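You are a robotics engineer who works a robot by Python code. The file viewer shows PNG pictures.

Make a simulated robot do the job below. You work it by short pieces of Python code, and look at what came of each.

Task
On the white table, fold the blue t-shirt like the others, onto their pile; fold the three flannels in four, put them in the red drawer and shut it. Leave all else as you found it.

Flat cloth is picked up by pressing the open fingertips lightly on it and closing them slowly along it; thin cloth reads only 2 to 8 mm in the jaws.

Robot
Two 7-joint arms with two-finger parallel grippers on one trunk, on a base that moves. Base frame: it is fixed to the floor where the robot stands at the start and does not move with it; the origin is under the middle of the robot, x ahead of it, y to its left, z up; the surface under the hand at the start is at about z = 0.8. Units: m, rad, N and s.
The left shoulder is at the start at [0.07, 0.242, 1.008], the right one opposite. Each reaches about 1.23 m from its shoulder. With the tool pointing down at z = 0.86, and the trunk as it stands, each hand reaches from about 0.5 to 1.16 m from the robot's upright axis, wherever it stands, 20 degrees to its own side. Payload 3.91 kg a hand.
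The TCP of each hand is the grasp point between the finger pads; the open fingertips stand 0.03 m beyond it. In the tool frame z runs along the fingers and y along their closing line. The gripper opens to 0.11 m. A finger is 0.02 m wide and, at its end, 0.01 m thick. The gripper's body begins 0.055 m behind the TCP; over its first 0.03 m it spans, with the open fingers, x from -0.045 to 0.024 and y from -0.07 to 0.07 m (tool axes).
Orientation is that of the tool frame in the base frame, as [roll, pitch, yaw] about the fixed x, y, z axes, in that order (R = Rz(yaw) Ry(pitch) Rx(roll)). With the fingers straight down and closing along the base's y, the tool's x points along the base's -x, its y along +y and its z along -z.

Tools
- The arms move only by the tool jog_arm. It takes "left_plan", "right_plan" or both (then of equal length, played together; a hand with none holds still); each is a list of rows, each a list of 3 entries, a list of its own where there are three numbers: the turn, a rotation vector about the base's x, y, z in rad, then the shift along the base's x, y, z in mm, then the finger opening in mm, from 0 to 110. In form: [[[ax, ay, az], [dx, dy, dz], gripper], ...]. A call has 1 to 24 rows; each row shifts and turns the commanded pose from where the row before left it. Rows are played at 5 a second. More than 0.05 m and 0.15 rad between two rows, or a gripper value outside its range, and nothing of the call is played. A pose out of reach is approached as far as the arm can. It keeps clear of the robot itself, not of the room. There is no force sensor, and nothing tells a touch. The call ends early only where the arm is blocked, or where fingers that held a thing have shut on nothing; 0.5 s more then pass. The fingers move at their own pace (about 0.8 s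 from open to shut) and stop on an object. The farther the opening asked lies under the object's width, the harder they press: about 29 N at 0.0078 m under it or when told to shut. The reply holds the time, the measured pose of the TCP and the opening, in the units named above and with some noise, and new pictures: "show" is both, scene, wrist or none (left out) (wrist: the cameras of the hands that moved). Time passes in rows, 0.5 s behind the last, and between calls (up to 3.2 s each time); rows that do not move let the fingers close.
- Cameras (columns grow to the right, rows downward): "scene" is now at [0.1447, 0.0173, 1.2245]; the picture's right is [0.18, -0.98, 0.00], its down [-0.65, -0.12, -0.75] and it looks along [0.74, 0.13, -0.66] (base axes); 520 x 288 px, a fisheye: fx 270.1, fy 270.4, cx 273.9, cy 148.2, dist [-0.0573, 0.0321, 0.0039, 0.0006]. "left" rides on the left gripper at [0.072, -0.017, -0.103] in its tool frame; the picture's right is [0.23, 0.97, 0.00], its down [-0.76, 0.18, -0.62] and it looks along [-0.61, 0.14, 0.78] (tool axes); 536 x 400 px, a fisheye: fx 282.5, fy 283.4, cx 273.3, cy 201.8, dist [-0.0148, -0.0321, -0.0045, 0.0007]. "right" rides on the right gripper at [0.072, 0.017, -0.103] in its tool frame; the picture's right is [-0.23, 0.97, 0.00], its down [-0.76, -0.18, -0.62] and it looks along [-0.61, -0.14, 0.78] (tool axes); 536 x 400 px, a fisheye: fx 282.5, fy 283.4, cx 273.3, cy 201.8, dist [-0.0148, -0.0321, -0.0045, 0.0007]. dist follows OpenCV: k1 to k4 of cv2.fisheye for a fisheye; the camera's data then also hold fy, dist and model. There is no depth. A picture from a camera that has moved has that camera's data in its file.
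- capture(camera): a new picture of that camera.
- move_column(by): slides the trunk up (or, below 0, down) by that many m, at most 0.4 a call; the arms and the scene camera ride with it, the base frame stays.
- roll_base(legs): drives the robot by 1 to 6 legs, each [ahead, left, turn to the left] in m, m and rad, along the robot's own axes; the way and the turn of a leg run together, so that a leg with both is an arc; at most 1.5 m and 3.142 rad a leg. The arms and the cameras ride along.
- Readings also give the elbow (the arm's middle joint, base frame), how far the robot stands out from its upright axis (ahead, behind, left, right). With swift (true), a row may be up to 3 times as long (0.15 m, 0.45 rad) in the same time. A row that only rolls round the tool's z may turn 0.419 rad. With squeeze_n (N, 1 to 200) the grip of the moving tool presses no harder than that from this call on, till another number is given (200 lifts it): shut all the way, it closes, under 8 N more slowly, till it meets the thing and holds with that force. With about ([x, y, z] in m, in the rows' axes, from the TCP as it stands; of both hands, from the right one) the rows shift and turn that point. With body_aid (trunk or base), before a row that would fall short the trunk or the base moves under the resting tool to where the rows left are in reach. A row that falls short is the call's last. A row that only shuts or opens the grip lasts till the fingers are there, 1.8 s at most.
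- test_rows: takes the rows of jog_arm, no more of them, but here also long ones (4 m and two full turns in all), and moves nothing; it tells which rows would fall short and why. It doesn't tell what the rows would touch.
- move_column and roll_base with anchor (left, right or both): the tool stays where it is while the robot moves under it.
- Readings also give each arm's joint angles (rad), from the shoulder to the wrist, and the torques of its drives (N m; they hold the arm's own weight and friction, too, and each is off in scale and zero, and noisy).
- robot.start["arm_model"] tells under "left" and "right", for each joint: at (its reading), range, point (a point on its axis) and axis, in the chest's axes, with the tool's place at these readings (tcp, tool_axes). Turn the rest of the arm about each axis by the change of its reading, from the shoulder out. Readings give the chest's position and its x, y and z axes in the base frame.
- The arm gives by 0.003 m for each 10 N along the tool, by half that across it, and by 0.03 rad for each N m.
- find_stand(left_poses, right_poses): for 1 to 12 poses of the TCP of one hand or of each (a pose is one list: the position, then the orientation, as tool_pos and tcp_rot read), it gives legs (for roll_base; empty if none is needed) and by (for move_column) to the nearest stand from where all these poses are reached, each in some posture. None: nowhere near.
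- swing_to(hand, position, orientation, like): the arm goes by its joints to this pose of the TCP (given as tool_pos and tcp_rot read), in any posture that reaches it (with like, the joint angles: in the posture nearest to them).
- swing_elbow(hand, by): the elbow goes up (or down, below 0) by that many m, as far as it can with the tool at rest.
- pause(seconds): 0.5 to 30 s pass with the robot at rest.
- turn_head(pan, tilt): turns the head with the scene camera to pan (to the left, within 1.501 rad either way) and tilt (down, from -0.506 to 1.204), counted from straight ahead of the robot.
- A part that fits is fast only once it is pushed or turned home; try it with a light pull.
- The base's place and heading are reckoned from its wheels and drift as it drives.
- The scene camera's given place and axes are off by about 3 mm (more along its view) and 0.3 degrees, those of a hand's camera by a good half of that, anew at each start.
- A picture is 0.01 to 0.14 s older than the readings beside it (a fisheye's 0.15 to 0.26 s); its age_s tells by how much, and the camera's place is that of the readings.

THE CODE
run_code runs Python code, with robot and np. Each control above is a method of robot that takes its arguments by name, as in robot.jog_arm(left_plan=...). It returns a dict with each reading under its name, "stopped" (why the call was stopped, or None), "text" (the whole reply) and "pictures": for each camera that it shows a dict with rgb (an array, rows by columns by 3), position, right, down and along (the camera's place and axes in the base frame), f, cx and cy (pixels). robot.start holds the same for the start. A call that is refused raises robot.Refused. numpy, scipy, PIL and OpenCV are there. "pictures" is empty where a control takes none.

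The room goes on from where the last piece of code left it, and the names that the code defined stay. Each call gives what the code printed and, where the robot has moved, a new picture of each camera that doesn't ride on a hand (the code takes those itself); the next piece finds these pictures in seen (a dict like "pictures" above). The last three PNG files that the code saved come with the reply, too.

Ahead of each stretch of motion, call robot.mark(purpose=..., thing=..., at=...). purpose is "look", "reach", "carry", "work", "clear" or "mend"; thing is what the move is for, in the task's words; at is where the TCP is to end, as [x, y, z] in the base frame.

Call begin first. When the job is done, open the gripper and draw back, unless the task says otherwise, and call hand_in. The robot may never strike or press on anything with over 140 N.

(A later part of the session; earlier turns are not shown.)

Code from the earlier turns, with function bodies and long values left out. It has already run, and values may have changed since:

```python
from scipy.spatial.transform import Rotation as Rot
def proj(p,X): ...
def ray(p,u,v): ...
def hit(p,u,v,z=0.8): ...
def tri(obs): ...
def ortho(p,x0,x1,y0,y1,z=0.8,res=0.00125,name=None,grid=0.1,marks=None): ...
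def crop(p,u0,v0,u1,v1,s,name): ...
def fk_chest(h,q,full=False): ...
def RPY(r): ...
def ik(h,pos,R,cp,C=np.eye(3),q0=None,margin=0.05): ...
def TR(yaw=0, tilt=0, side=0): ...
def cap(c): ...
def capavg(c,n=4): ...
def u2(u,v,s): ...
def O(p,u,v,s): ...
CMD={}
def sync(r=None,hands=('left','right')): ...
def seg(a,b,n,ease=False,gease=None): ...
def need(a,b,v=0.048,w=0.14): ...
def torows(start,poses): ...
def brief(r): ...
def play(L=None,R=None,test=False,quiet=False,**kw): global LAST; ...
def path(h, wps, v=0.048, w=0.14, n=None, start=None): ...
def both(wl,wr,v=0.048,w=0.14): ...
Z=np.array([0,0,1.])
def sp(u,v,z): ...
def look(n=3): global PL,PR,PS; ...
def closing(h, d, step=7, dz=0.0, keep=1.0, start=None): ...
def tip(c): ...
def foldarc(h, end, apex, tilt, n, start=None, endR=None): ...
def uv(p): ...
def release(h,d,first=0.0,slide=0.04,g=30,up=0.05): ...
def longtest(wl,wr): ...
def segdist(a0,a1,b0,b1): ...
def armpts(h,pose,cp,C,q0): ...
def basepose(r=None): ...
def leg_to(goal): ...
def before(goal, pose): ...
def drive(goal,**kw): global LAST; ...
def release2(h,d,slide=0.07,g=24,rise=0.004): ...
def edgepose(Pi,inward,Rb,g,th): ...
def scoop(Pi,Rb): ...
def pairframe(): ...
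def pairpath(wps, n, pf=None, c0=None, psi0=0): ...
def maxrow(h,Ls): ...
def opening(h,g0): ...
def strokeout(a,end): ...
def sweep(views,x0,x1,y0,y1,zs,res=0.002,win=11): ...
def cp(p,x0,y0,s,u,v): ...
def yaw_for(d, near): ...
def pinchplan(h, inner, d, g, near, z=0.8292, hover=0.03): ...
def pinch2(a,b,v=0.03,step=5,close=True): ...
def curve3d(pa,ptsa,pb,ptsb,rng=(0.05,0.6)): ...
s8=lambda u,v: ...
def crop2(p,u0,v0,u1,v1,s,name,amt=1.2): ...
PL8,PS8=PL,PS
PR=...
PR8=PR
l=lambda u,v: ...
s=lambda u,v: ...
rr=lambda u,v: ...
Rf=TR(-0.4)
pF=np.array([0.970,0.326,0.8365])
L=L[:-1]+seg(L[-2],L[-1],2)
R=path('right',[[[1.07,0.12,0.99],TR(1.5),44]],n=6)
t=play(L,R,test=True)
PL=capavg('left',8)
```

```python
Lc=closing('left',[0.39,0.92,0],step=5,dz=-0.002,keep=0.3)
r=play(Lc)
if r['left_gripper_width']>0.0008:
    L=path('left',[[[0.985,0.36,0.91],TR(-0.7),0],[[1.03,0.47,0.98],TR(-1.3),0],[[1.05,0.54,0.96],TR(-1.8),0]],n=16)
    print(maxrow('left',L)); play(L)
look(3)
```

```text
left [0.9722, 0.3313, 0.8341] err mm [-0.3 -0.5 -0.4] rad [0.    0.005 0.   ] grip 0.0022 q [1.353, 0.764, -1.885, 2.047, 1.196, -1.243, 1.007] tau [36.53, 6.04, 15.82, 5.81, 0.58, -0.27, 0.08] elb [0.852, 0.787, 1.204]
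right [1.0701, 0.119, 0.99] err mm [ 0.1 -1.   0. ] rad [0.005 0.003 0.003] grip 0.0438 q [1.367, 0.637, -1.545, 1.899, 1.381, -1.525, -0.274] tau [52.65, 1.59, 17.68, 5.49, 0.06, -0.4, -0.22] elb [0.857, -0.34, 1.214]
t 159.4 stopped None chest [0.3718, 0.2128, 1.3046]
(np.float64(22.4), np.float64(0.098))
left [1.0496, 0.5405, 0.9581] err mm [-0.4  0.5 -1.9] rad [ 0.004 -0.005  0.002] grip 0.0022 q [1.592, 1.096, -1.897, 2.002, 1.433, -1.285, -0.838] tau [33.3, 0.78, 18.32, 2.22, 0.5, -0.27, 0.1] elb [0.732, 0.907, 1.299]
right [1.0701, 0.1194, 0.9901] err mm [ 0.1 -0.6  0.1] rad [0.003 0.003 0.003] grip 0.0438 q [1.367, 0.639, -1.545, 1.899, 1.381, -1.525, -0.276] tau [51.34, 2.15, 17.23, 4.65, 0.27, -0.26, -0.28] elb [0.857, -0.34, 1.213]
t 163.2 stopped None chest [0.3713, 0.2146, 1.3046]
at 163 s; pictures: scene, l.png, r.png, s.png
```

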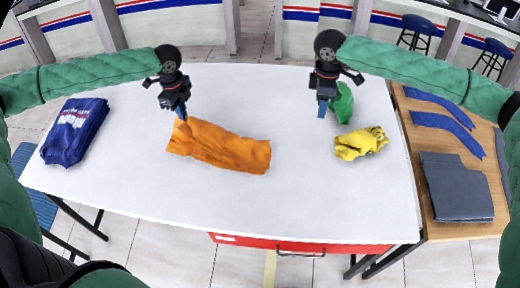

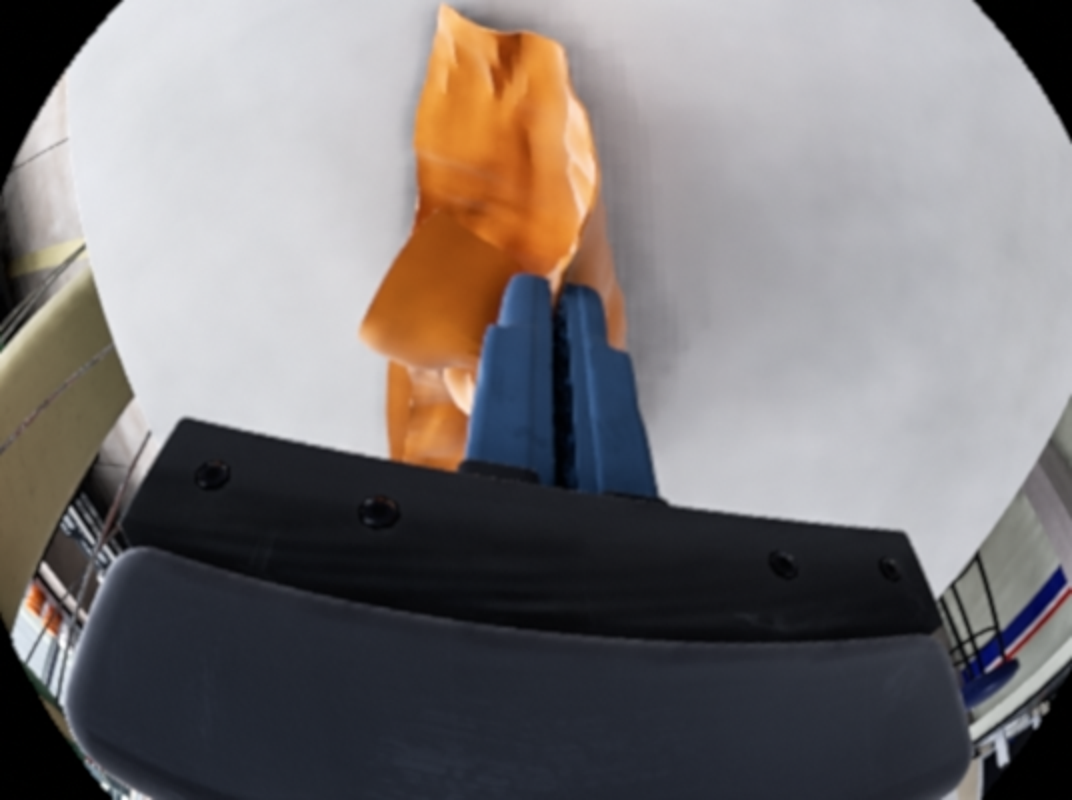

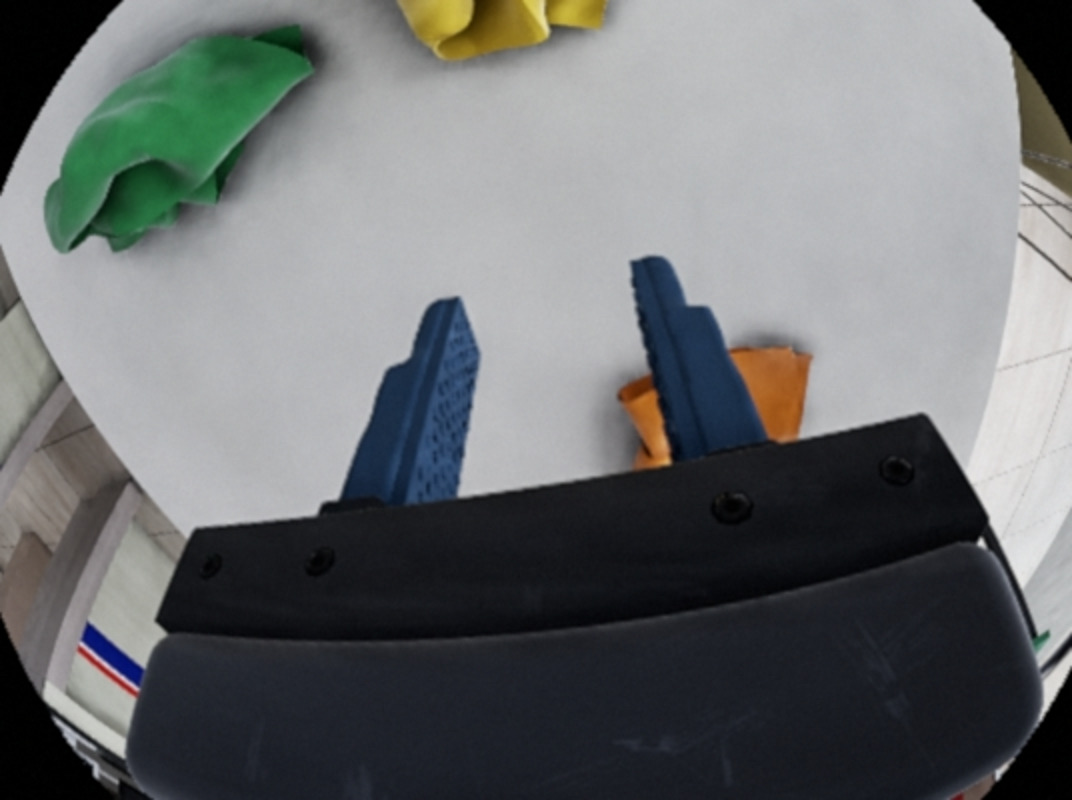

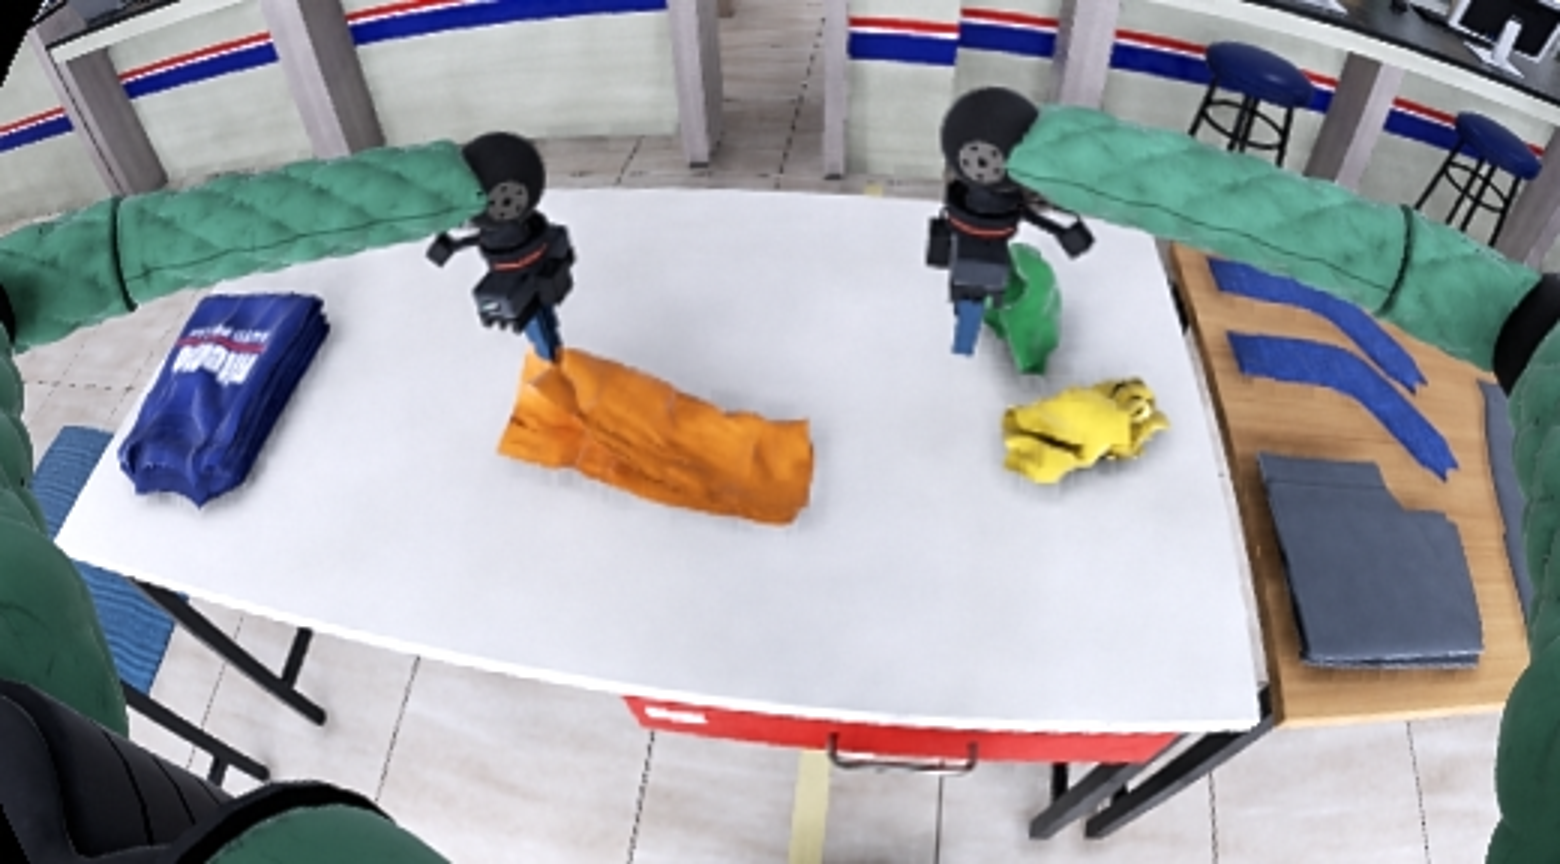

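```python
PL=capavg('left',6); PS=capavg('scene',6)
crop2(PS,158,100,280,182,11,'s.png',0.5); crop2(PL,160,0,330,240,4,'l.png',0.6)
print('C',tri([O(PL,443,3,2),O(PS,498,452,3)]))
```

```text
C (array([1.0070513 , 0.62849403, 0.80876755]), [array([0.6, 0.7]), array([-0.2,  0.1])])
at 163 s; pictures: s.png, l.png
```

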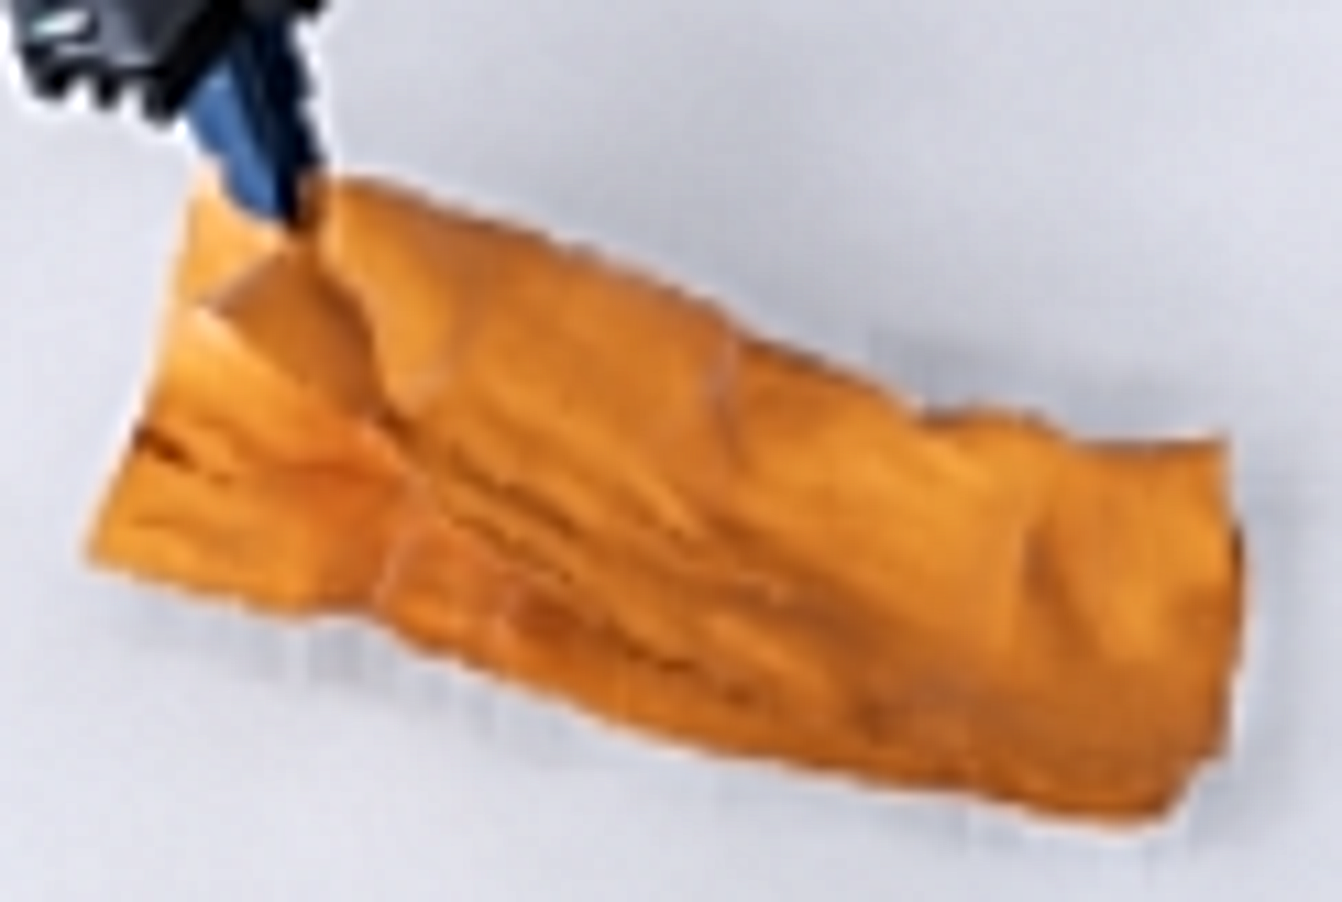

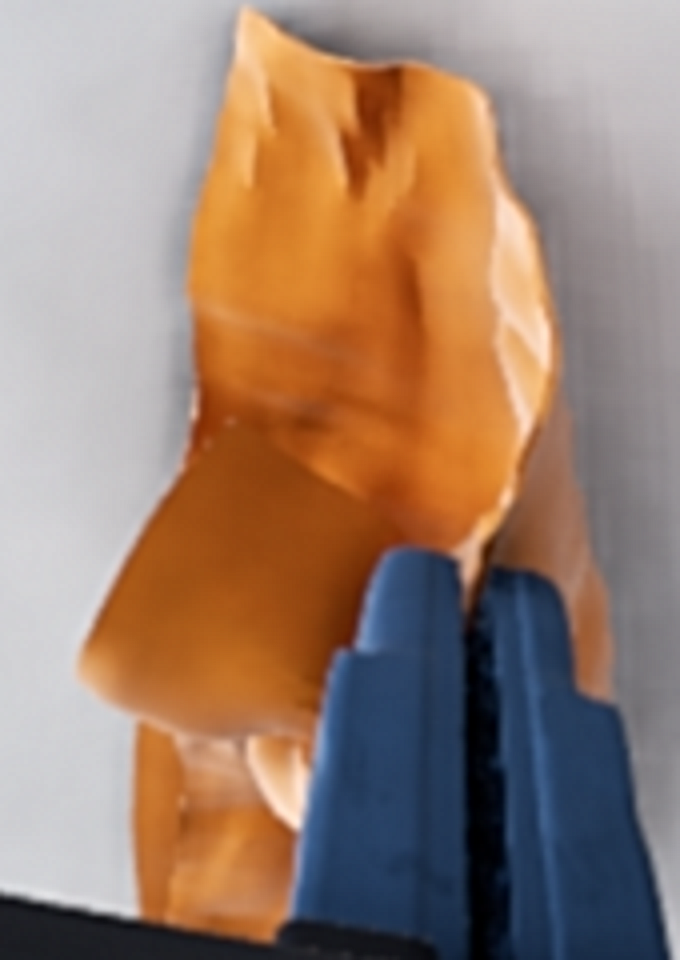

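```python
Rq=TR(-1.75)
L=path('left',[[[1.045,0.578,0.90],Rq,0],[[1.05,0.598,0.862],Rq,0],[[1.062,0.603,0.847],Rq,0]],n=9)
a=L[-1]
L+=[[a[0],Rq,16],[a[0],Rq,34],[a[0]+Z*0.003,Rq,36]]
L+=path('left',[[a[0]+[0,-0.01,0.05],Rq,50],[[1.03,0.46,0.955],TR(-0.19),72]],start=L[-1],n=12)
print(maxrow('left',L)); t=play(L,test=True)
```

```text
(np.float64(34.9), np.float64(0.158))
every row is in reach
at 163 s; pictures: scene
```

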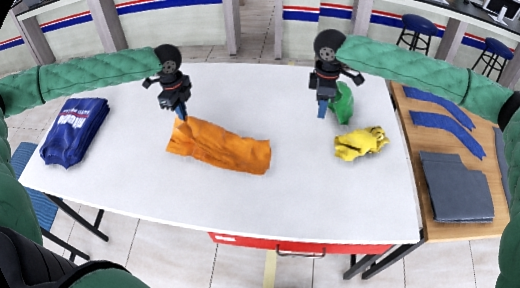

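```python
look(3)
print(CMD)
```

```text
{'left': [array([1.05, 0.54, 0.96]), array([[ 0.22720209,  0.97384763,  0.        ],
       [ 0.97384763, -0.22720209,  0.        ],
       [ 0.        ,  0.        , -1.        ]]), 0.0], 'right': [array([1.07, 0.12, 0.99]), array([[-0.0707372 , -0.99749499,  0.        ],
       [-0.99749499,  0.0707372 ,  0.        ],
       [-0.        ,  0.        , -1.        ]]), 44.0]}
at 163 s; pictures: l.png, r.png, s.png
```

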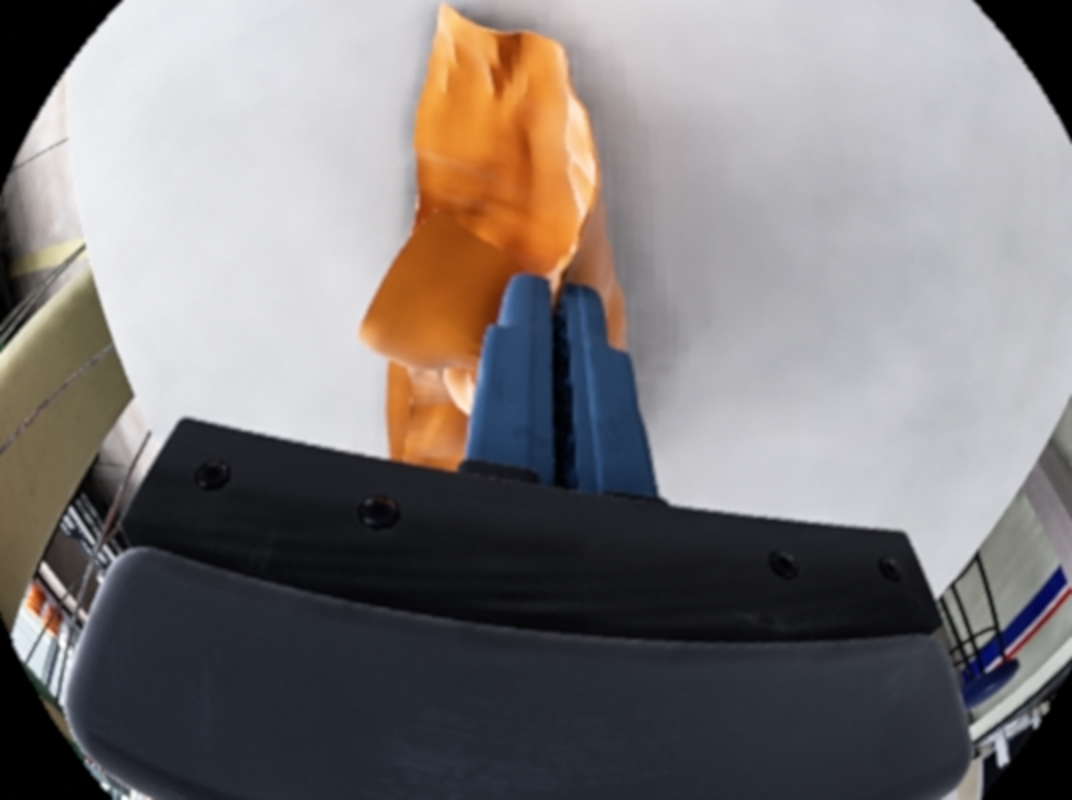

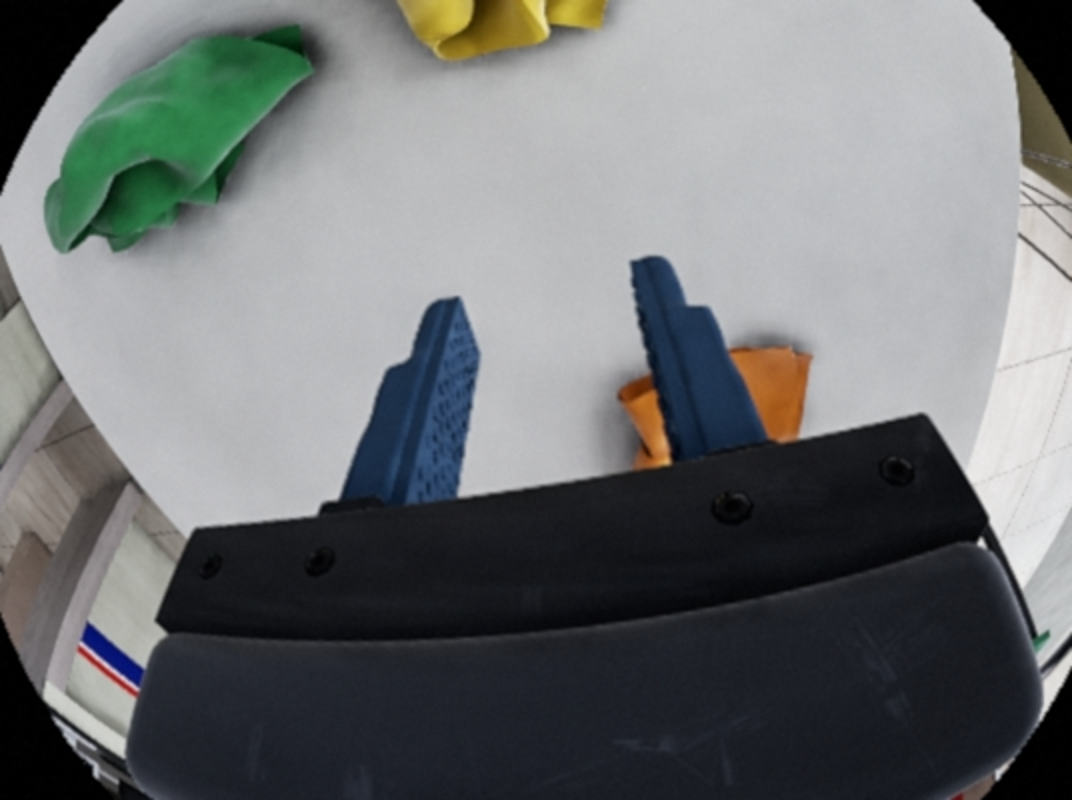

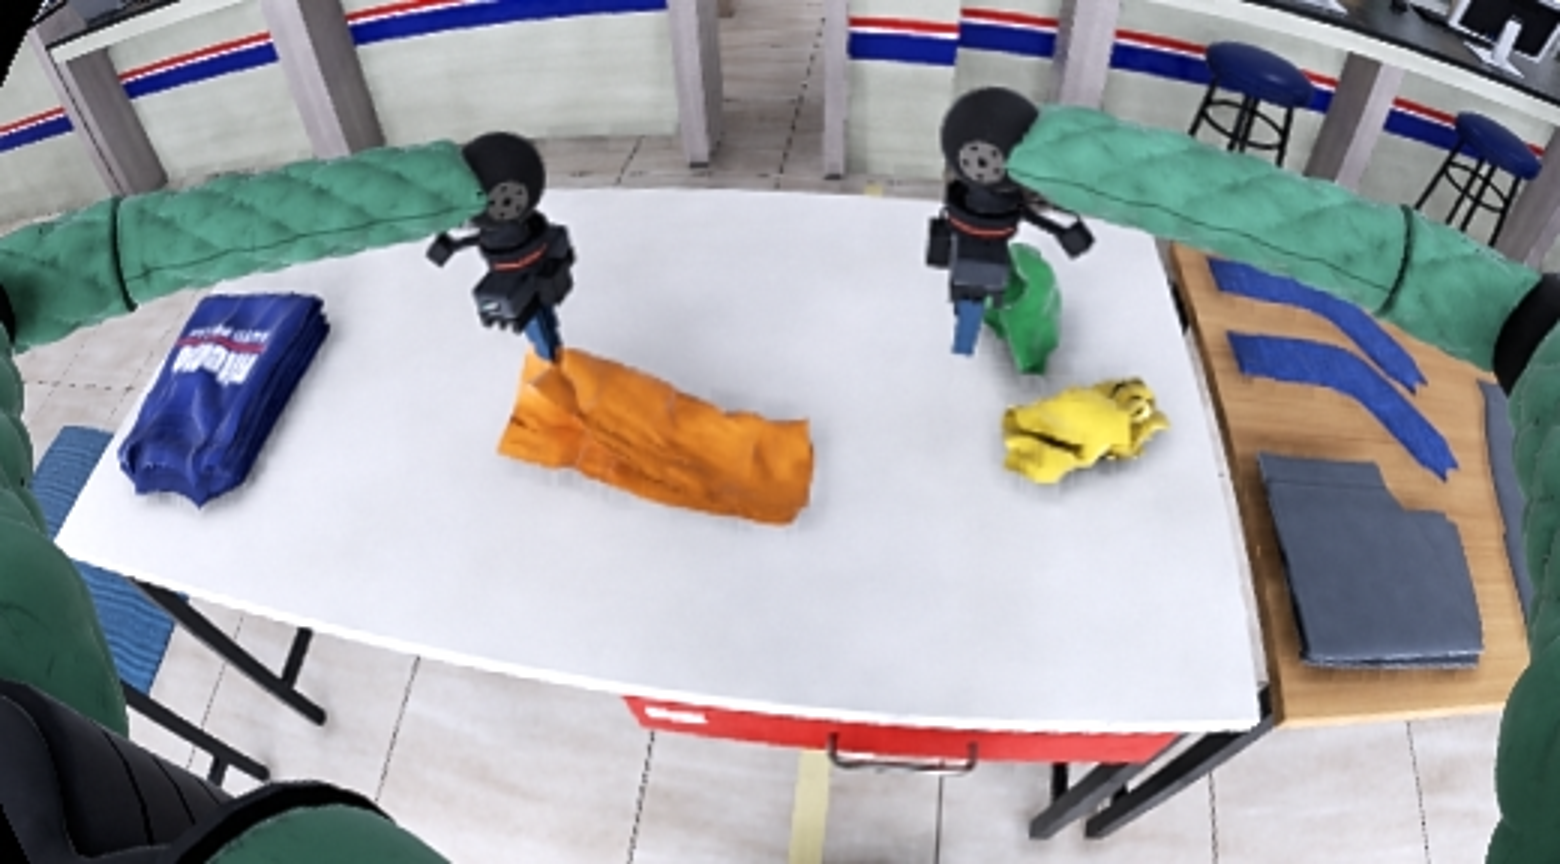

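```python
for p in L: print(p[0].round(3), Rot.from_matrix(p[1]).as_euler('xyz').round(2), round(p[2],1))
ortho(PS,0.8,1.3,0.15,0.8,z=0.803,res=0.0007,name='o.png',grid=0.05)
```

```text
[1.049 0.547 0.949] [3.14 0.   1.35] 0.0
[1.048 0.555 0.936] [3.14 0.   1.36] 0.0
[1.047 0.564 0.922] [3.14 0.   1.37] 0.0
[1.046 0.573 0.908] [3.14 0.   1.39] 0.0
[1.047 0.581 0.893] [3.14 0.   1.39] 0.0
[1.048 0.589 0.879] [3.14 0.   1.39] 0.0
[1.052 0.595 0.867] [3.14 0.   1.39] 0.0
[1.057 0.599 0.856] [3.14 0.   1.39] 0.0
[1.062 0.603 0.847] [3.14 0.   1.39] 0.0
[1.062 0.603 0.847] [3.14 0.   1.39] 16
[1.062 0.603 0.847] [3.14 0.   1.39] 34
[1.062 0.603 0.85 ] [3.14 0.   1.39] 36
[1.062 0.595 0.884] [3.14 0.   1.39] 46.9
[1.06  0.585 0.9  ] [3.14 0.   1.49] 51.4
[1.057 0.573 0.906] [3.14 0.   1.63] 53.4
[1.054 0.56  0.911] [3.14 0.   1.78] 55.5
[1.051 0.547 0.917] [3.14 0.   1.94] 57.7
[1.048 0.533 0.923] [3.14 0.   2.09] 59.9
[1.044 0.52  0.929] [3.14 0.   2.25] 62.1
[1.041 0.506 0.935] [3.14 0.   2.41] 64.3
[1.038 0.494 0.94 ] [-3.14  0.    2.56] 66.5
[1.035 0.481 0.946] [-3.14  0.    2.7 ] 68.5
[1.032 0.47  0.951] [3.14 0.   2.83] 70.3
[1.03  0.46  0.955] [-3.14  0.    2.95] 72.0
at 163 s; pictures: o.png
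```

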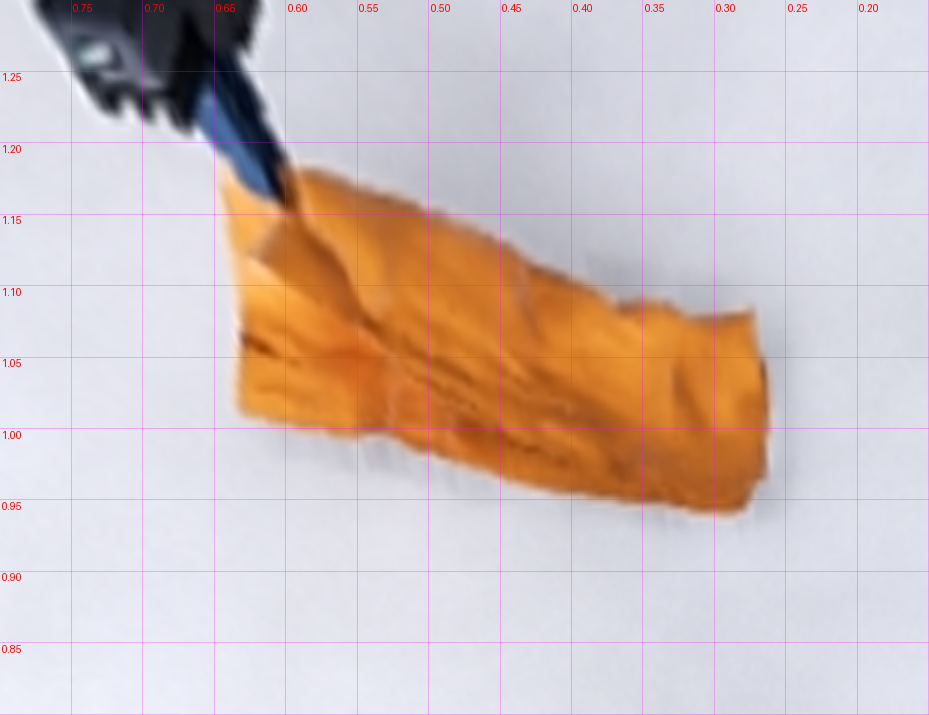

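```python
L1=L[:13]
L2=path('left',[[[1.03,0.46,0.955],TR(-0.19),72]],n=14,start=L1[-1])
print(maxrow('left',L1+L2))
robot.mark(purpose='mend',thing='orange flannel',at=[1.062,0.603,0.847])
r=play(L=L1)
robot.mark(purpose='reach',thing='orange flannel',at=[1.03,0.46,0.955])
r=play(L=L2)
look(3)
ortho(PS,0.8,1.3,0.15,0.8,z=0.803,res=0.0007,name='o.png',grid=0.05)
```

```text
(np.float64(34.9), np.float64(0.123))
left [1.0625, 0.5948, 0.8831] err mm [ 0.7 -0.3 -0.9] rad [-0.003 -0.003 -0.004] grip 0.0472 q [1.515, 1.117, -1.943, 1.894, 1.395, -1.169, -0.901] tau [32.18, 4.56, 17.33, 2.68, 0.71, -0.21, 0.07] elb [0.72, 0.914, 1.277]
right [1.0704, 0.1195, 0.9905] err mm [ 0.4 -0.5  0.5] rad [0.003 0.005 0.003] grip 0.0438 q [1.367, 0.639, -1.545, 1.899, 1.381, -1.525, -0.276] tau [51.45, 1.63, 17.52, 4.26, 0.21, -0.37, -0.17] elb [0.857, -0.34, 1.214]
t 172.5 stopped None chest [0.3716, 0.215, 1.3051]
left [1.0303, 0.4593, 0.9542] err mm [ 0.3 -0.7 -0.8] rad [ 0.002  0.002 -0.001] grip 0.0702 q [1.536, 0.995, -1.845, 2.056, 1.4, -1.312, 0.932] tau [33.99, 3.3, 17.63, 2.73, 0.69, -0.18, 0.02] elb [0.776, 0.875, 1.285]
right [1.0701, 0.1195, 0.9901] err mm [ 0.1 -0.5  0.1] rad [0.003 0.003 0.003] grip 0.0438 q [1.365, 0.639, -1.546, 1.899, 1.381, -1.525, -0.274] tau [52.81, 1.87, 17.3, 6.27, 0.04, -0.31, -0.18] elb [0.857, -0.34, 1.214]
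t 175.8 stopped None chest [0.3717, 0.2138, 1.3051]
at 176 s; pictures: scene, r.png, s.png, o.png
```

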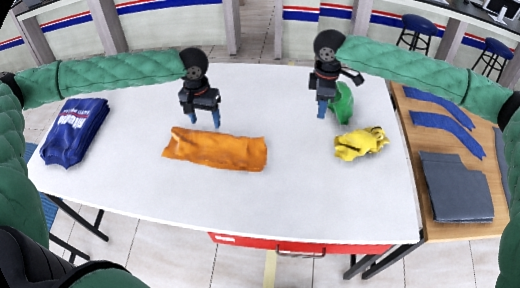

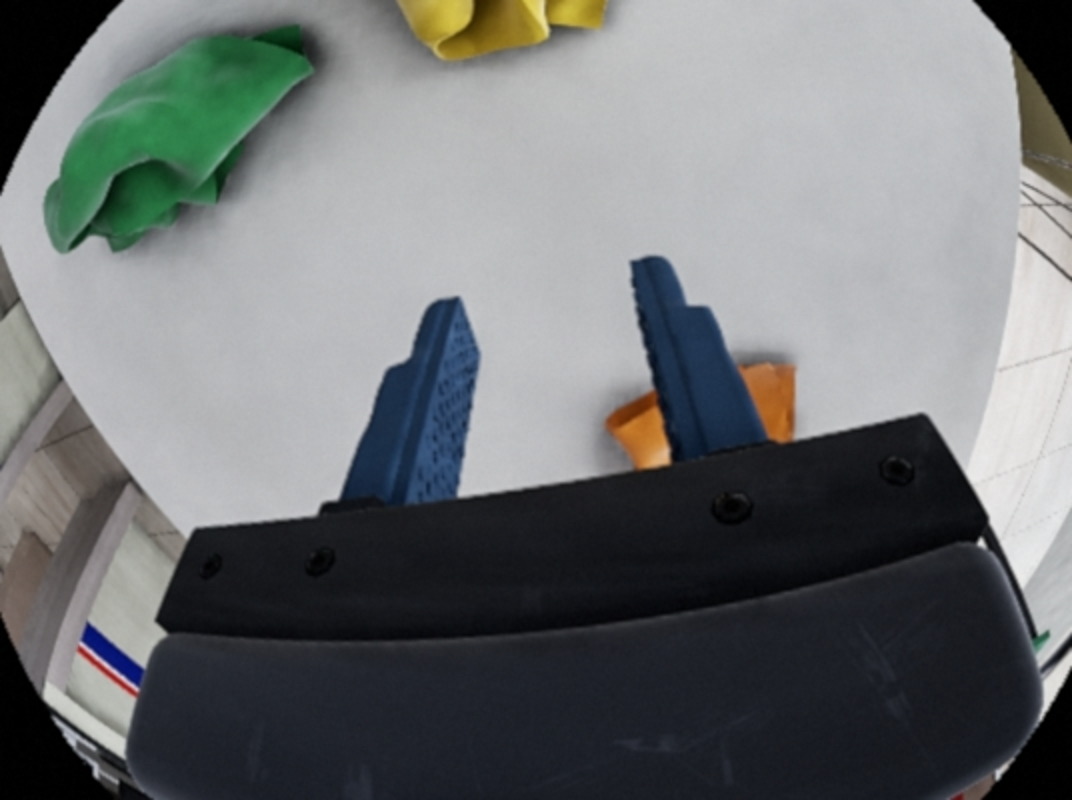

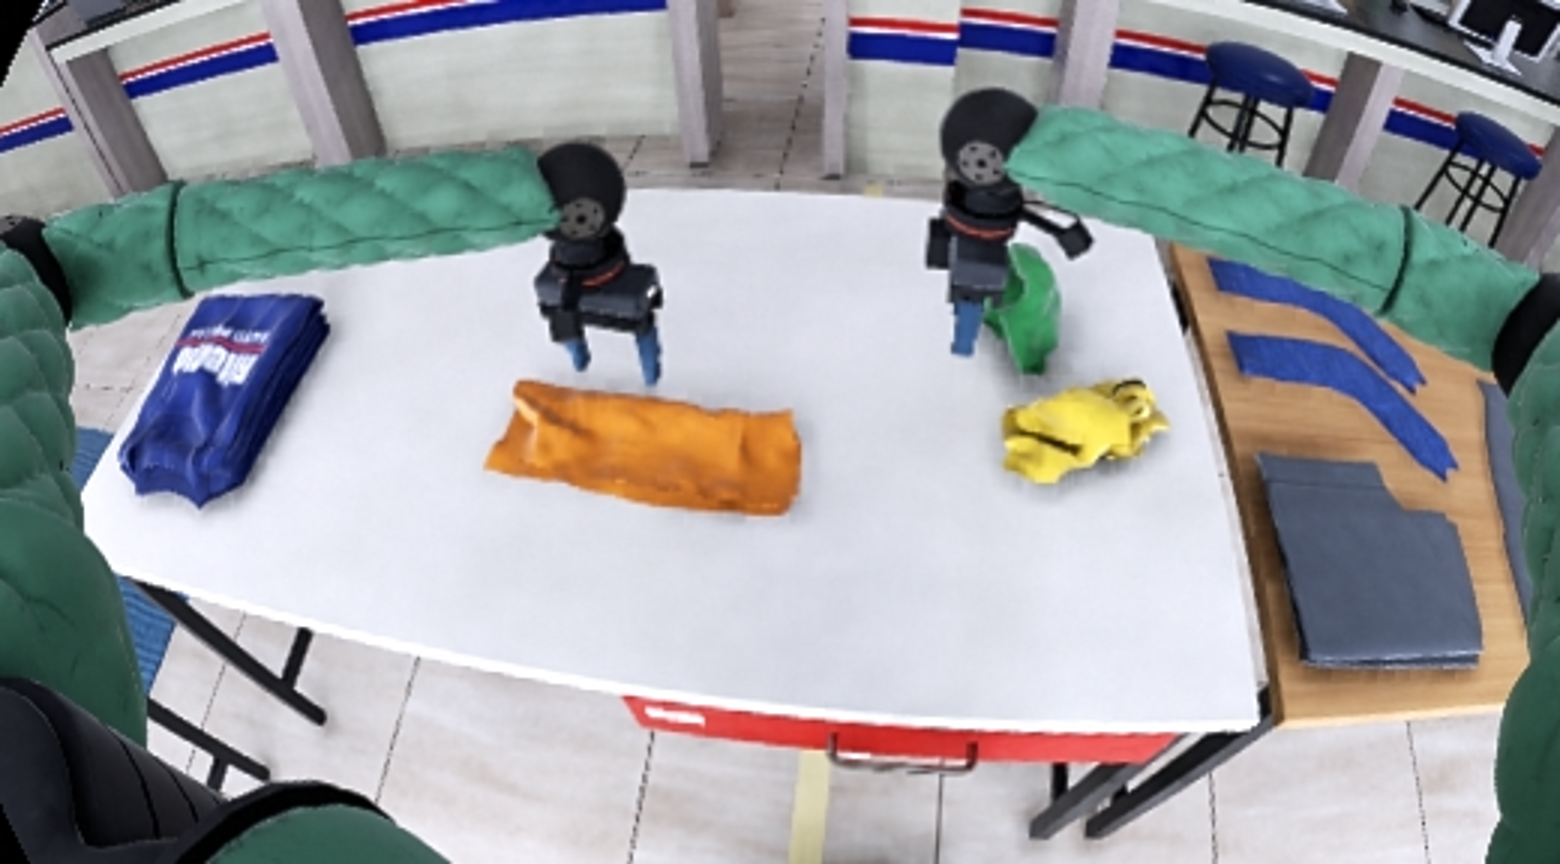

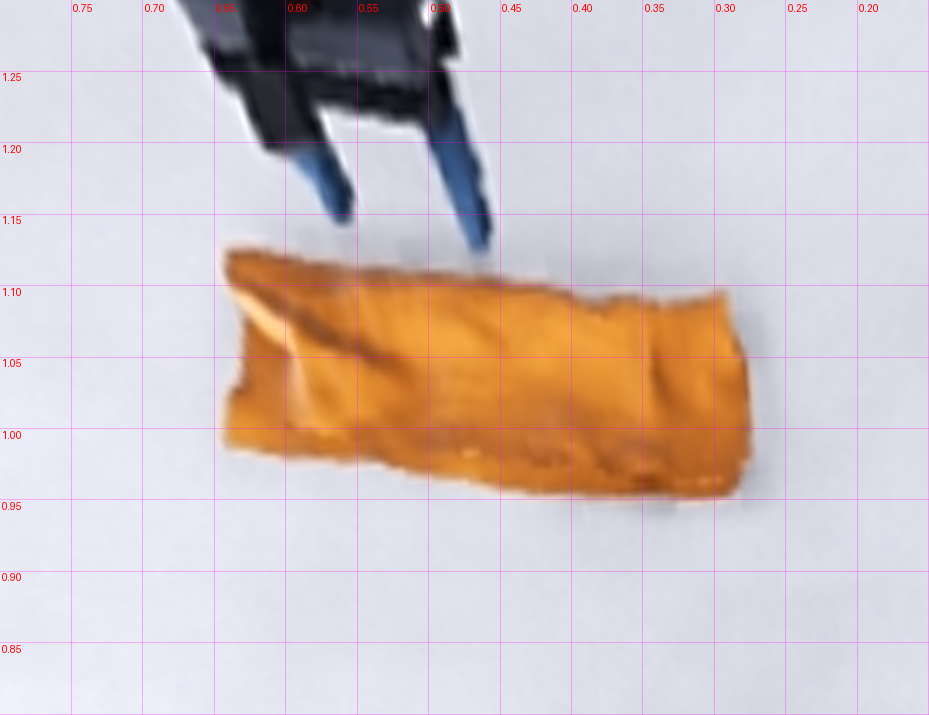

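View /workdir/runs/start0/l.png

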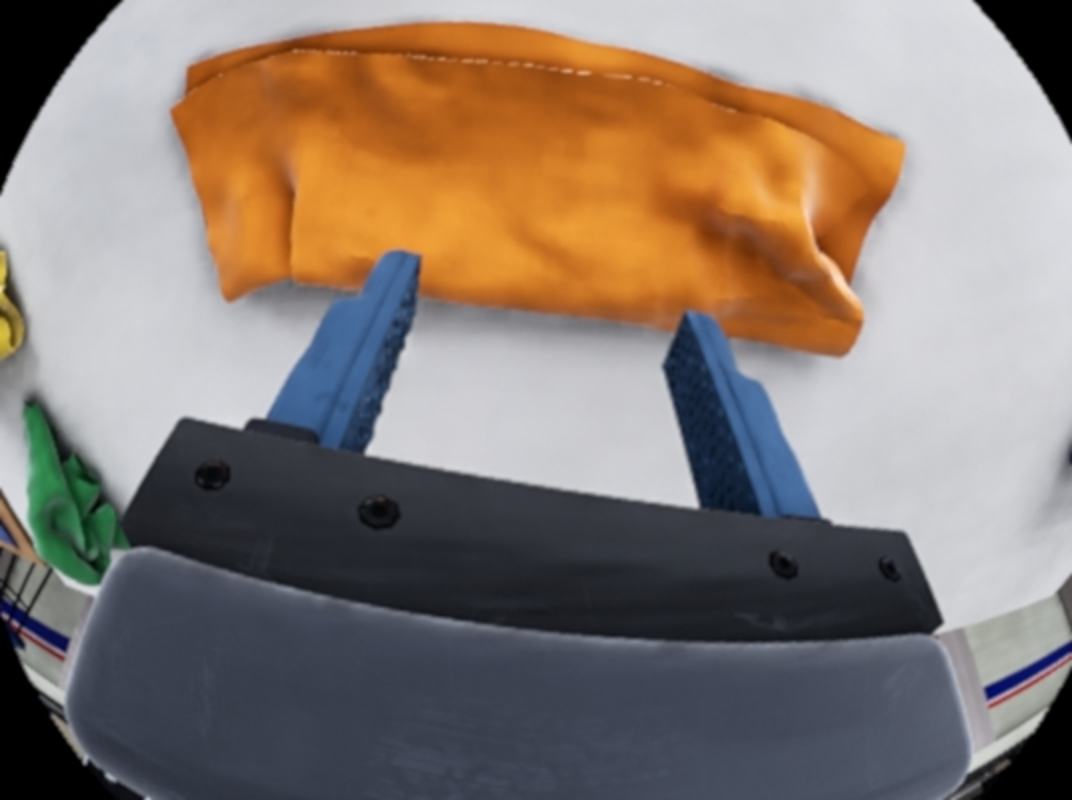

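```python
PL=capavg('left',6);PS=capavg('scene',8)
crop2(PS,150,110,280,185,9,'a.png')
crop2(PL,100,20,420,260,4,'b.png')
ortho(PL,0.9,1.2,0.2,0.7,z=0.803,res=0.0005,name='o.png',grid=0.05)
```

```text
at 176 s; pictures: a.png, b.png, o.png
```

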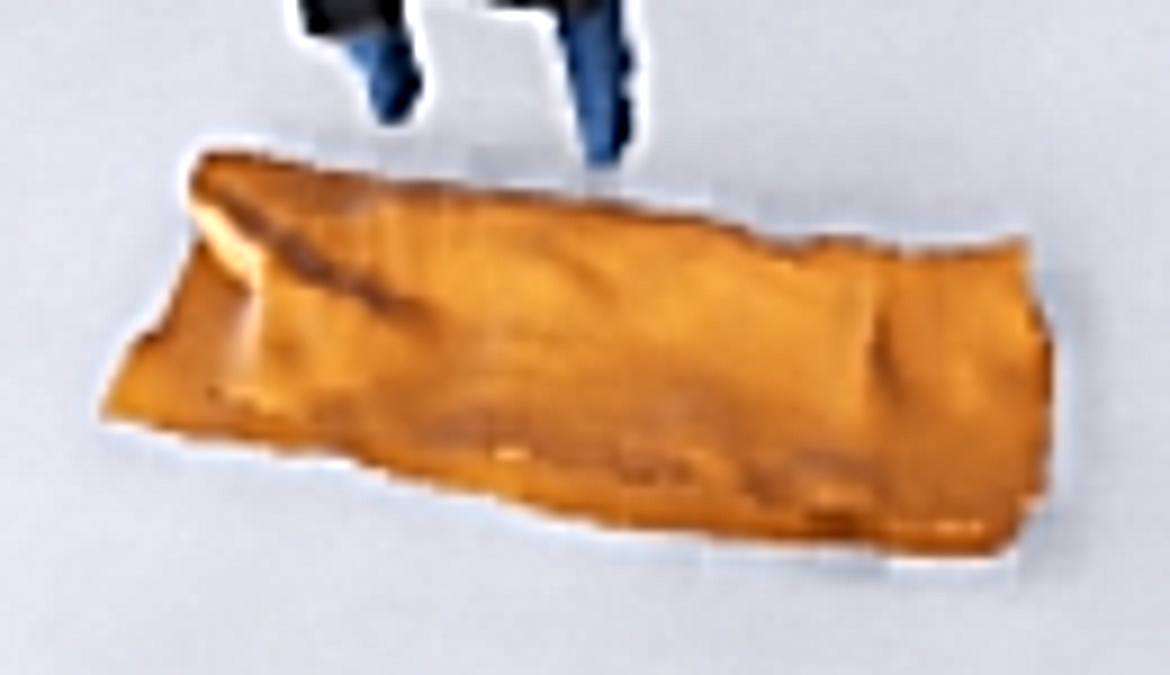

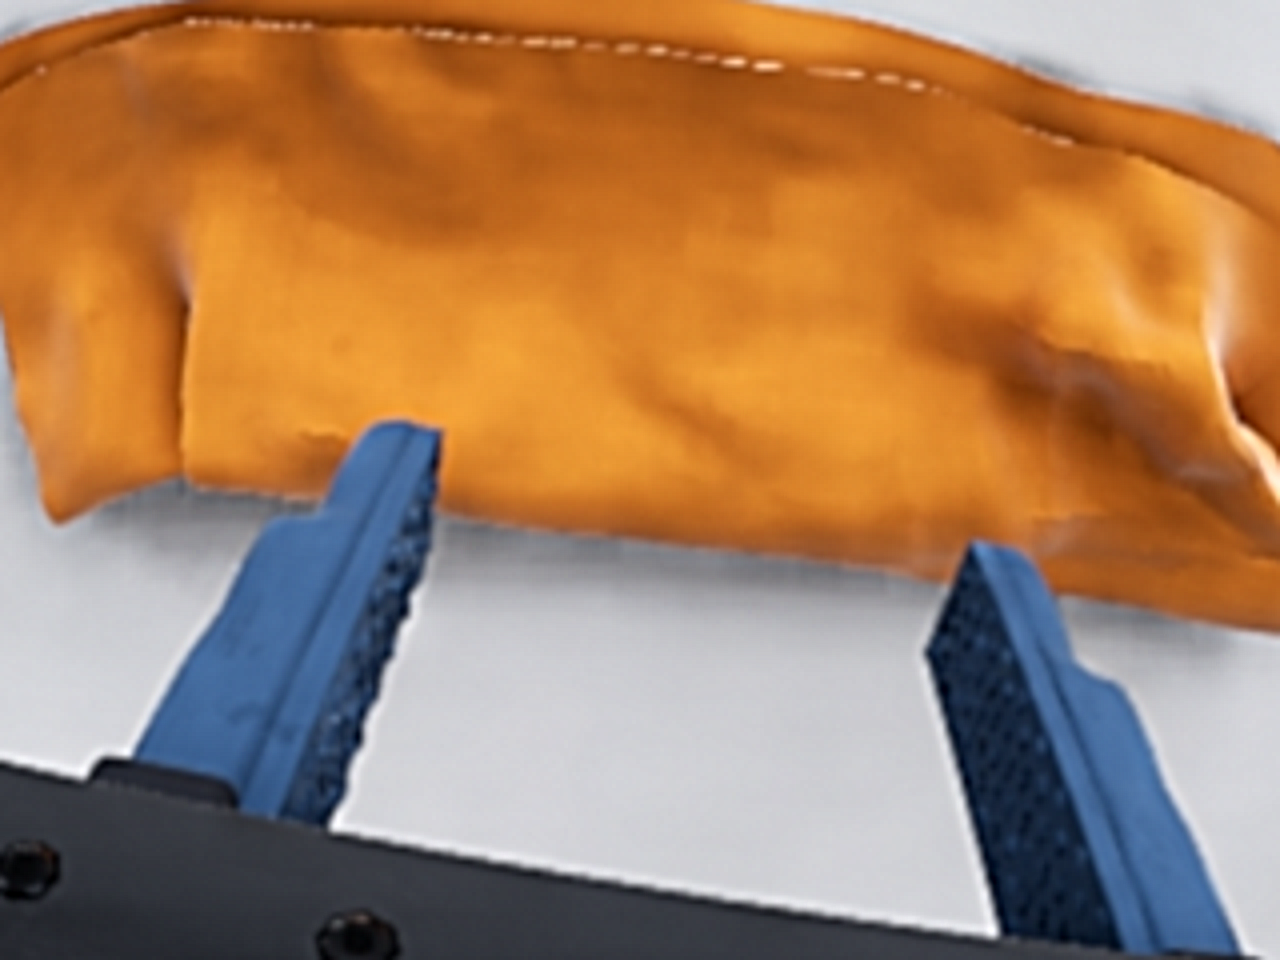

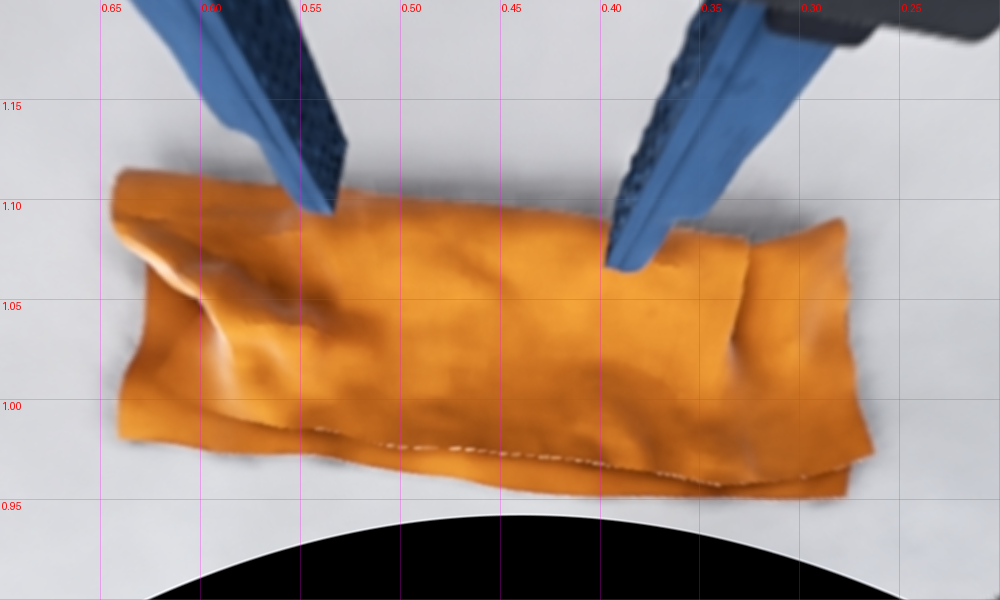

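```python
crop2(PL,340,40,470,190,7,'b.png',amt=1.5)
crop2(PS,155,120,205,165,18,'a.png')
```

```text
at 176 s; pictures: b.png, a.png
```

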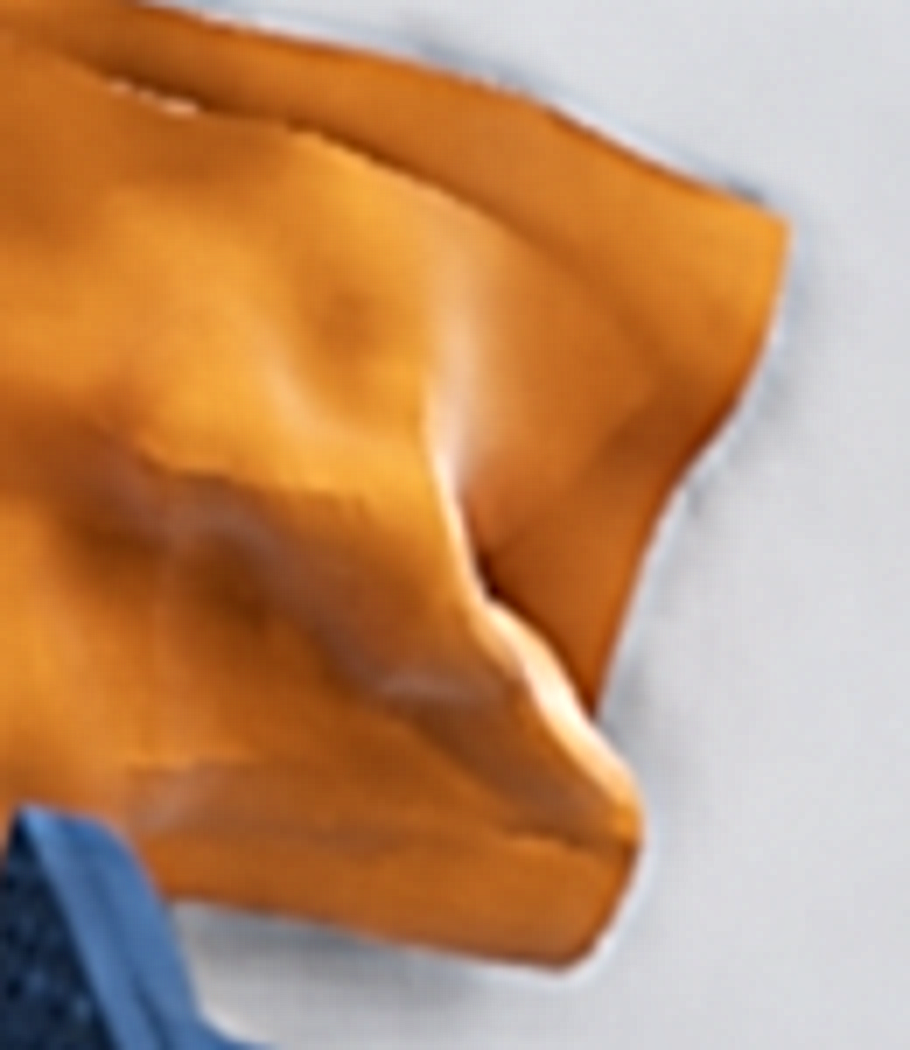

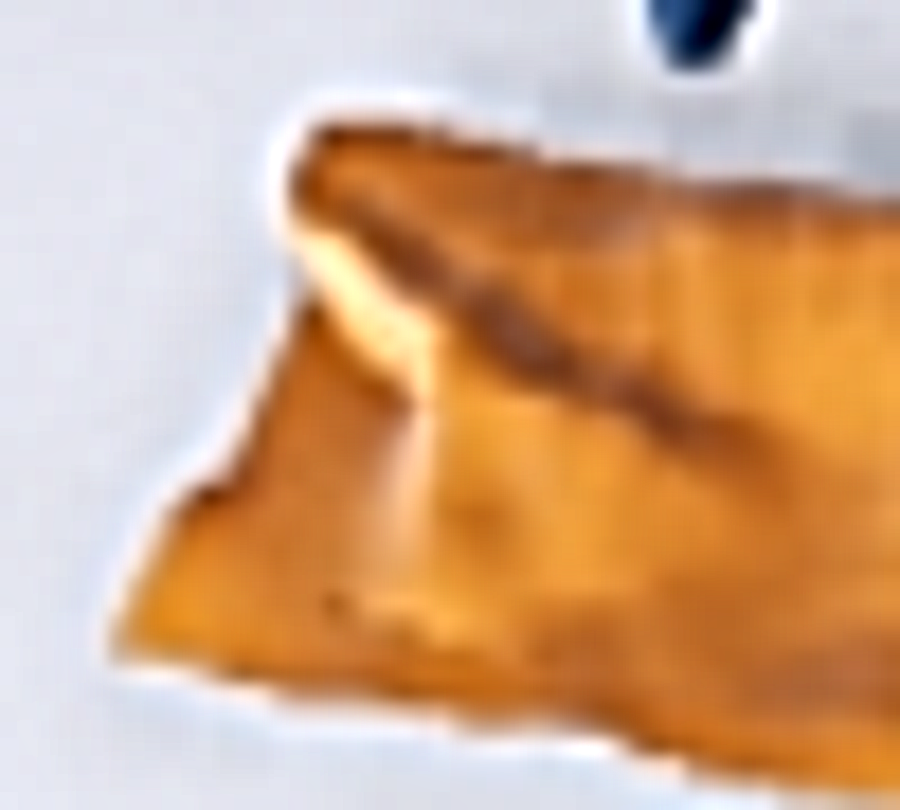

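```python
R_=TR(-0.07)
p=np.array([1.028,0.459,0.829])
L=path('left',[[p+Z*0.03,R_,72],[p,R_,72]],v=0.03)
L=L[:-1]+seg(L[-2],L[-1],2)
L=L+[L[-1]]+closing('left',[0,1,0],step=6,keep=0,start=L[-1])
print(len(L),maxrow('left',L))
robot.mark(purpose='reach',thing='orange flannel',at=p.tolist())
r=play(L=L)
look(3)
```

```text
20 (np.float64(28.3), np.float64(0.035))
left [1.0281, 0.4583, 0.8316] err mm [ 0.1 -0.7  2.6] rad [-0.002 -0.003  0.003] grip 0.011 q [1.393, 0.939, -1.906, 1.957, 1.264, -1.169, 1.07] tau [29.28, 7.7, 12.01, 2.75, 0.58, -0.48, 0.12] elb [0.792, 0.856, 1.231]
right [1.07, 0.1194, 0.9902] err mm [ 0.  -0.6  0.2] rad [0.003 0.003 0.003] grip 0.0438 q [1.367, 0.637, -1.545, 1.897, 1.382, -1.527, -0.276] tau [52.34, 1.98, 17.97, 4.24, 0.31, -0.32, -0.13] elb [0.858, -0.339, 1.213]
t 182.1 stopped None chest [0.3707, 0.2134, 1.3036]
at 182 s; pictures: scene, l.png, r.png, s.png
```

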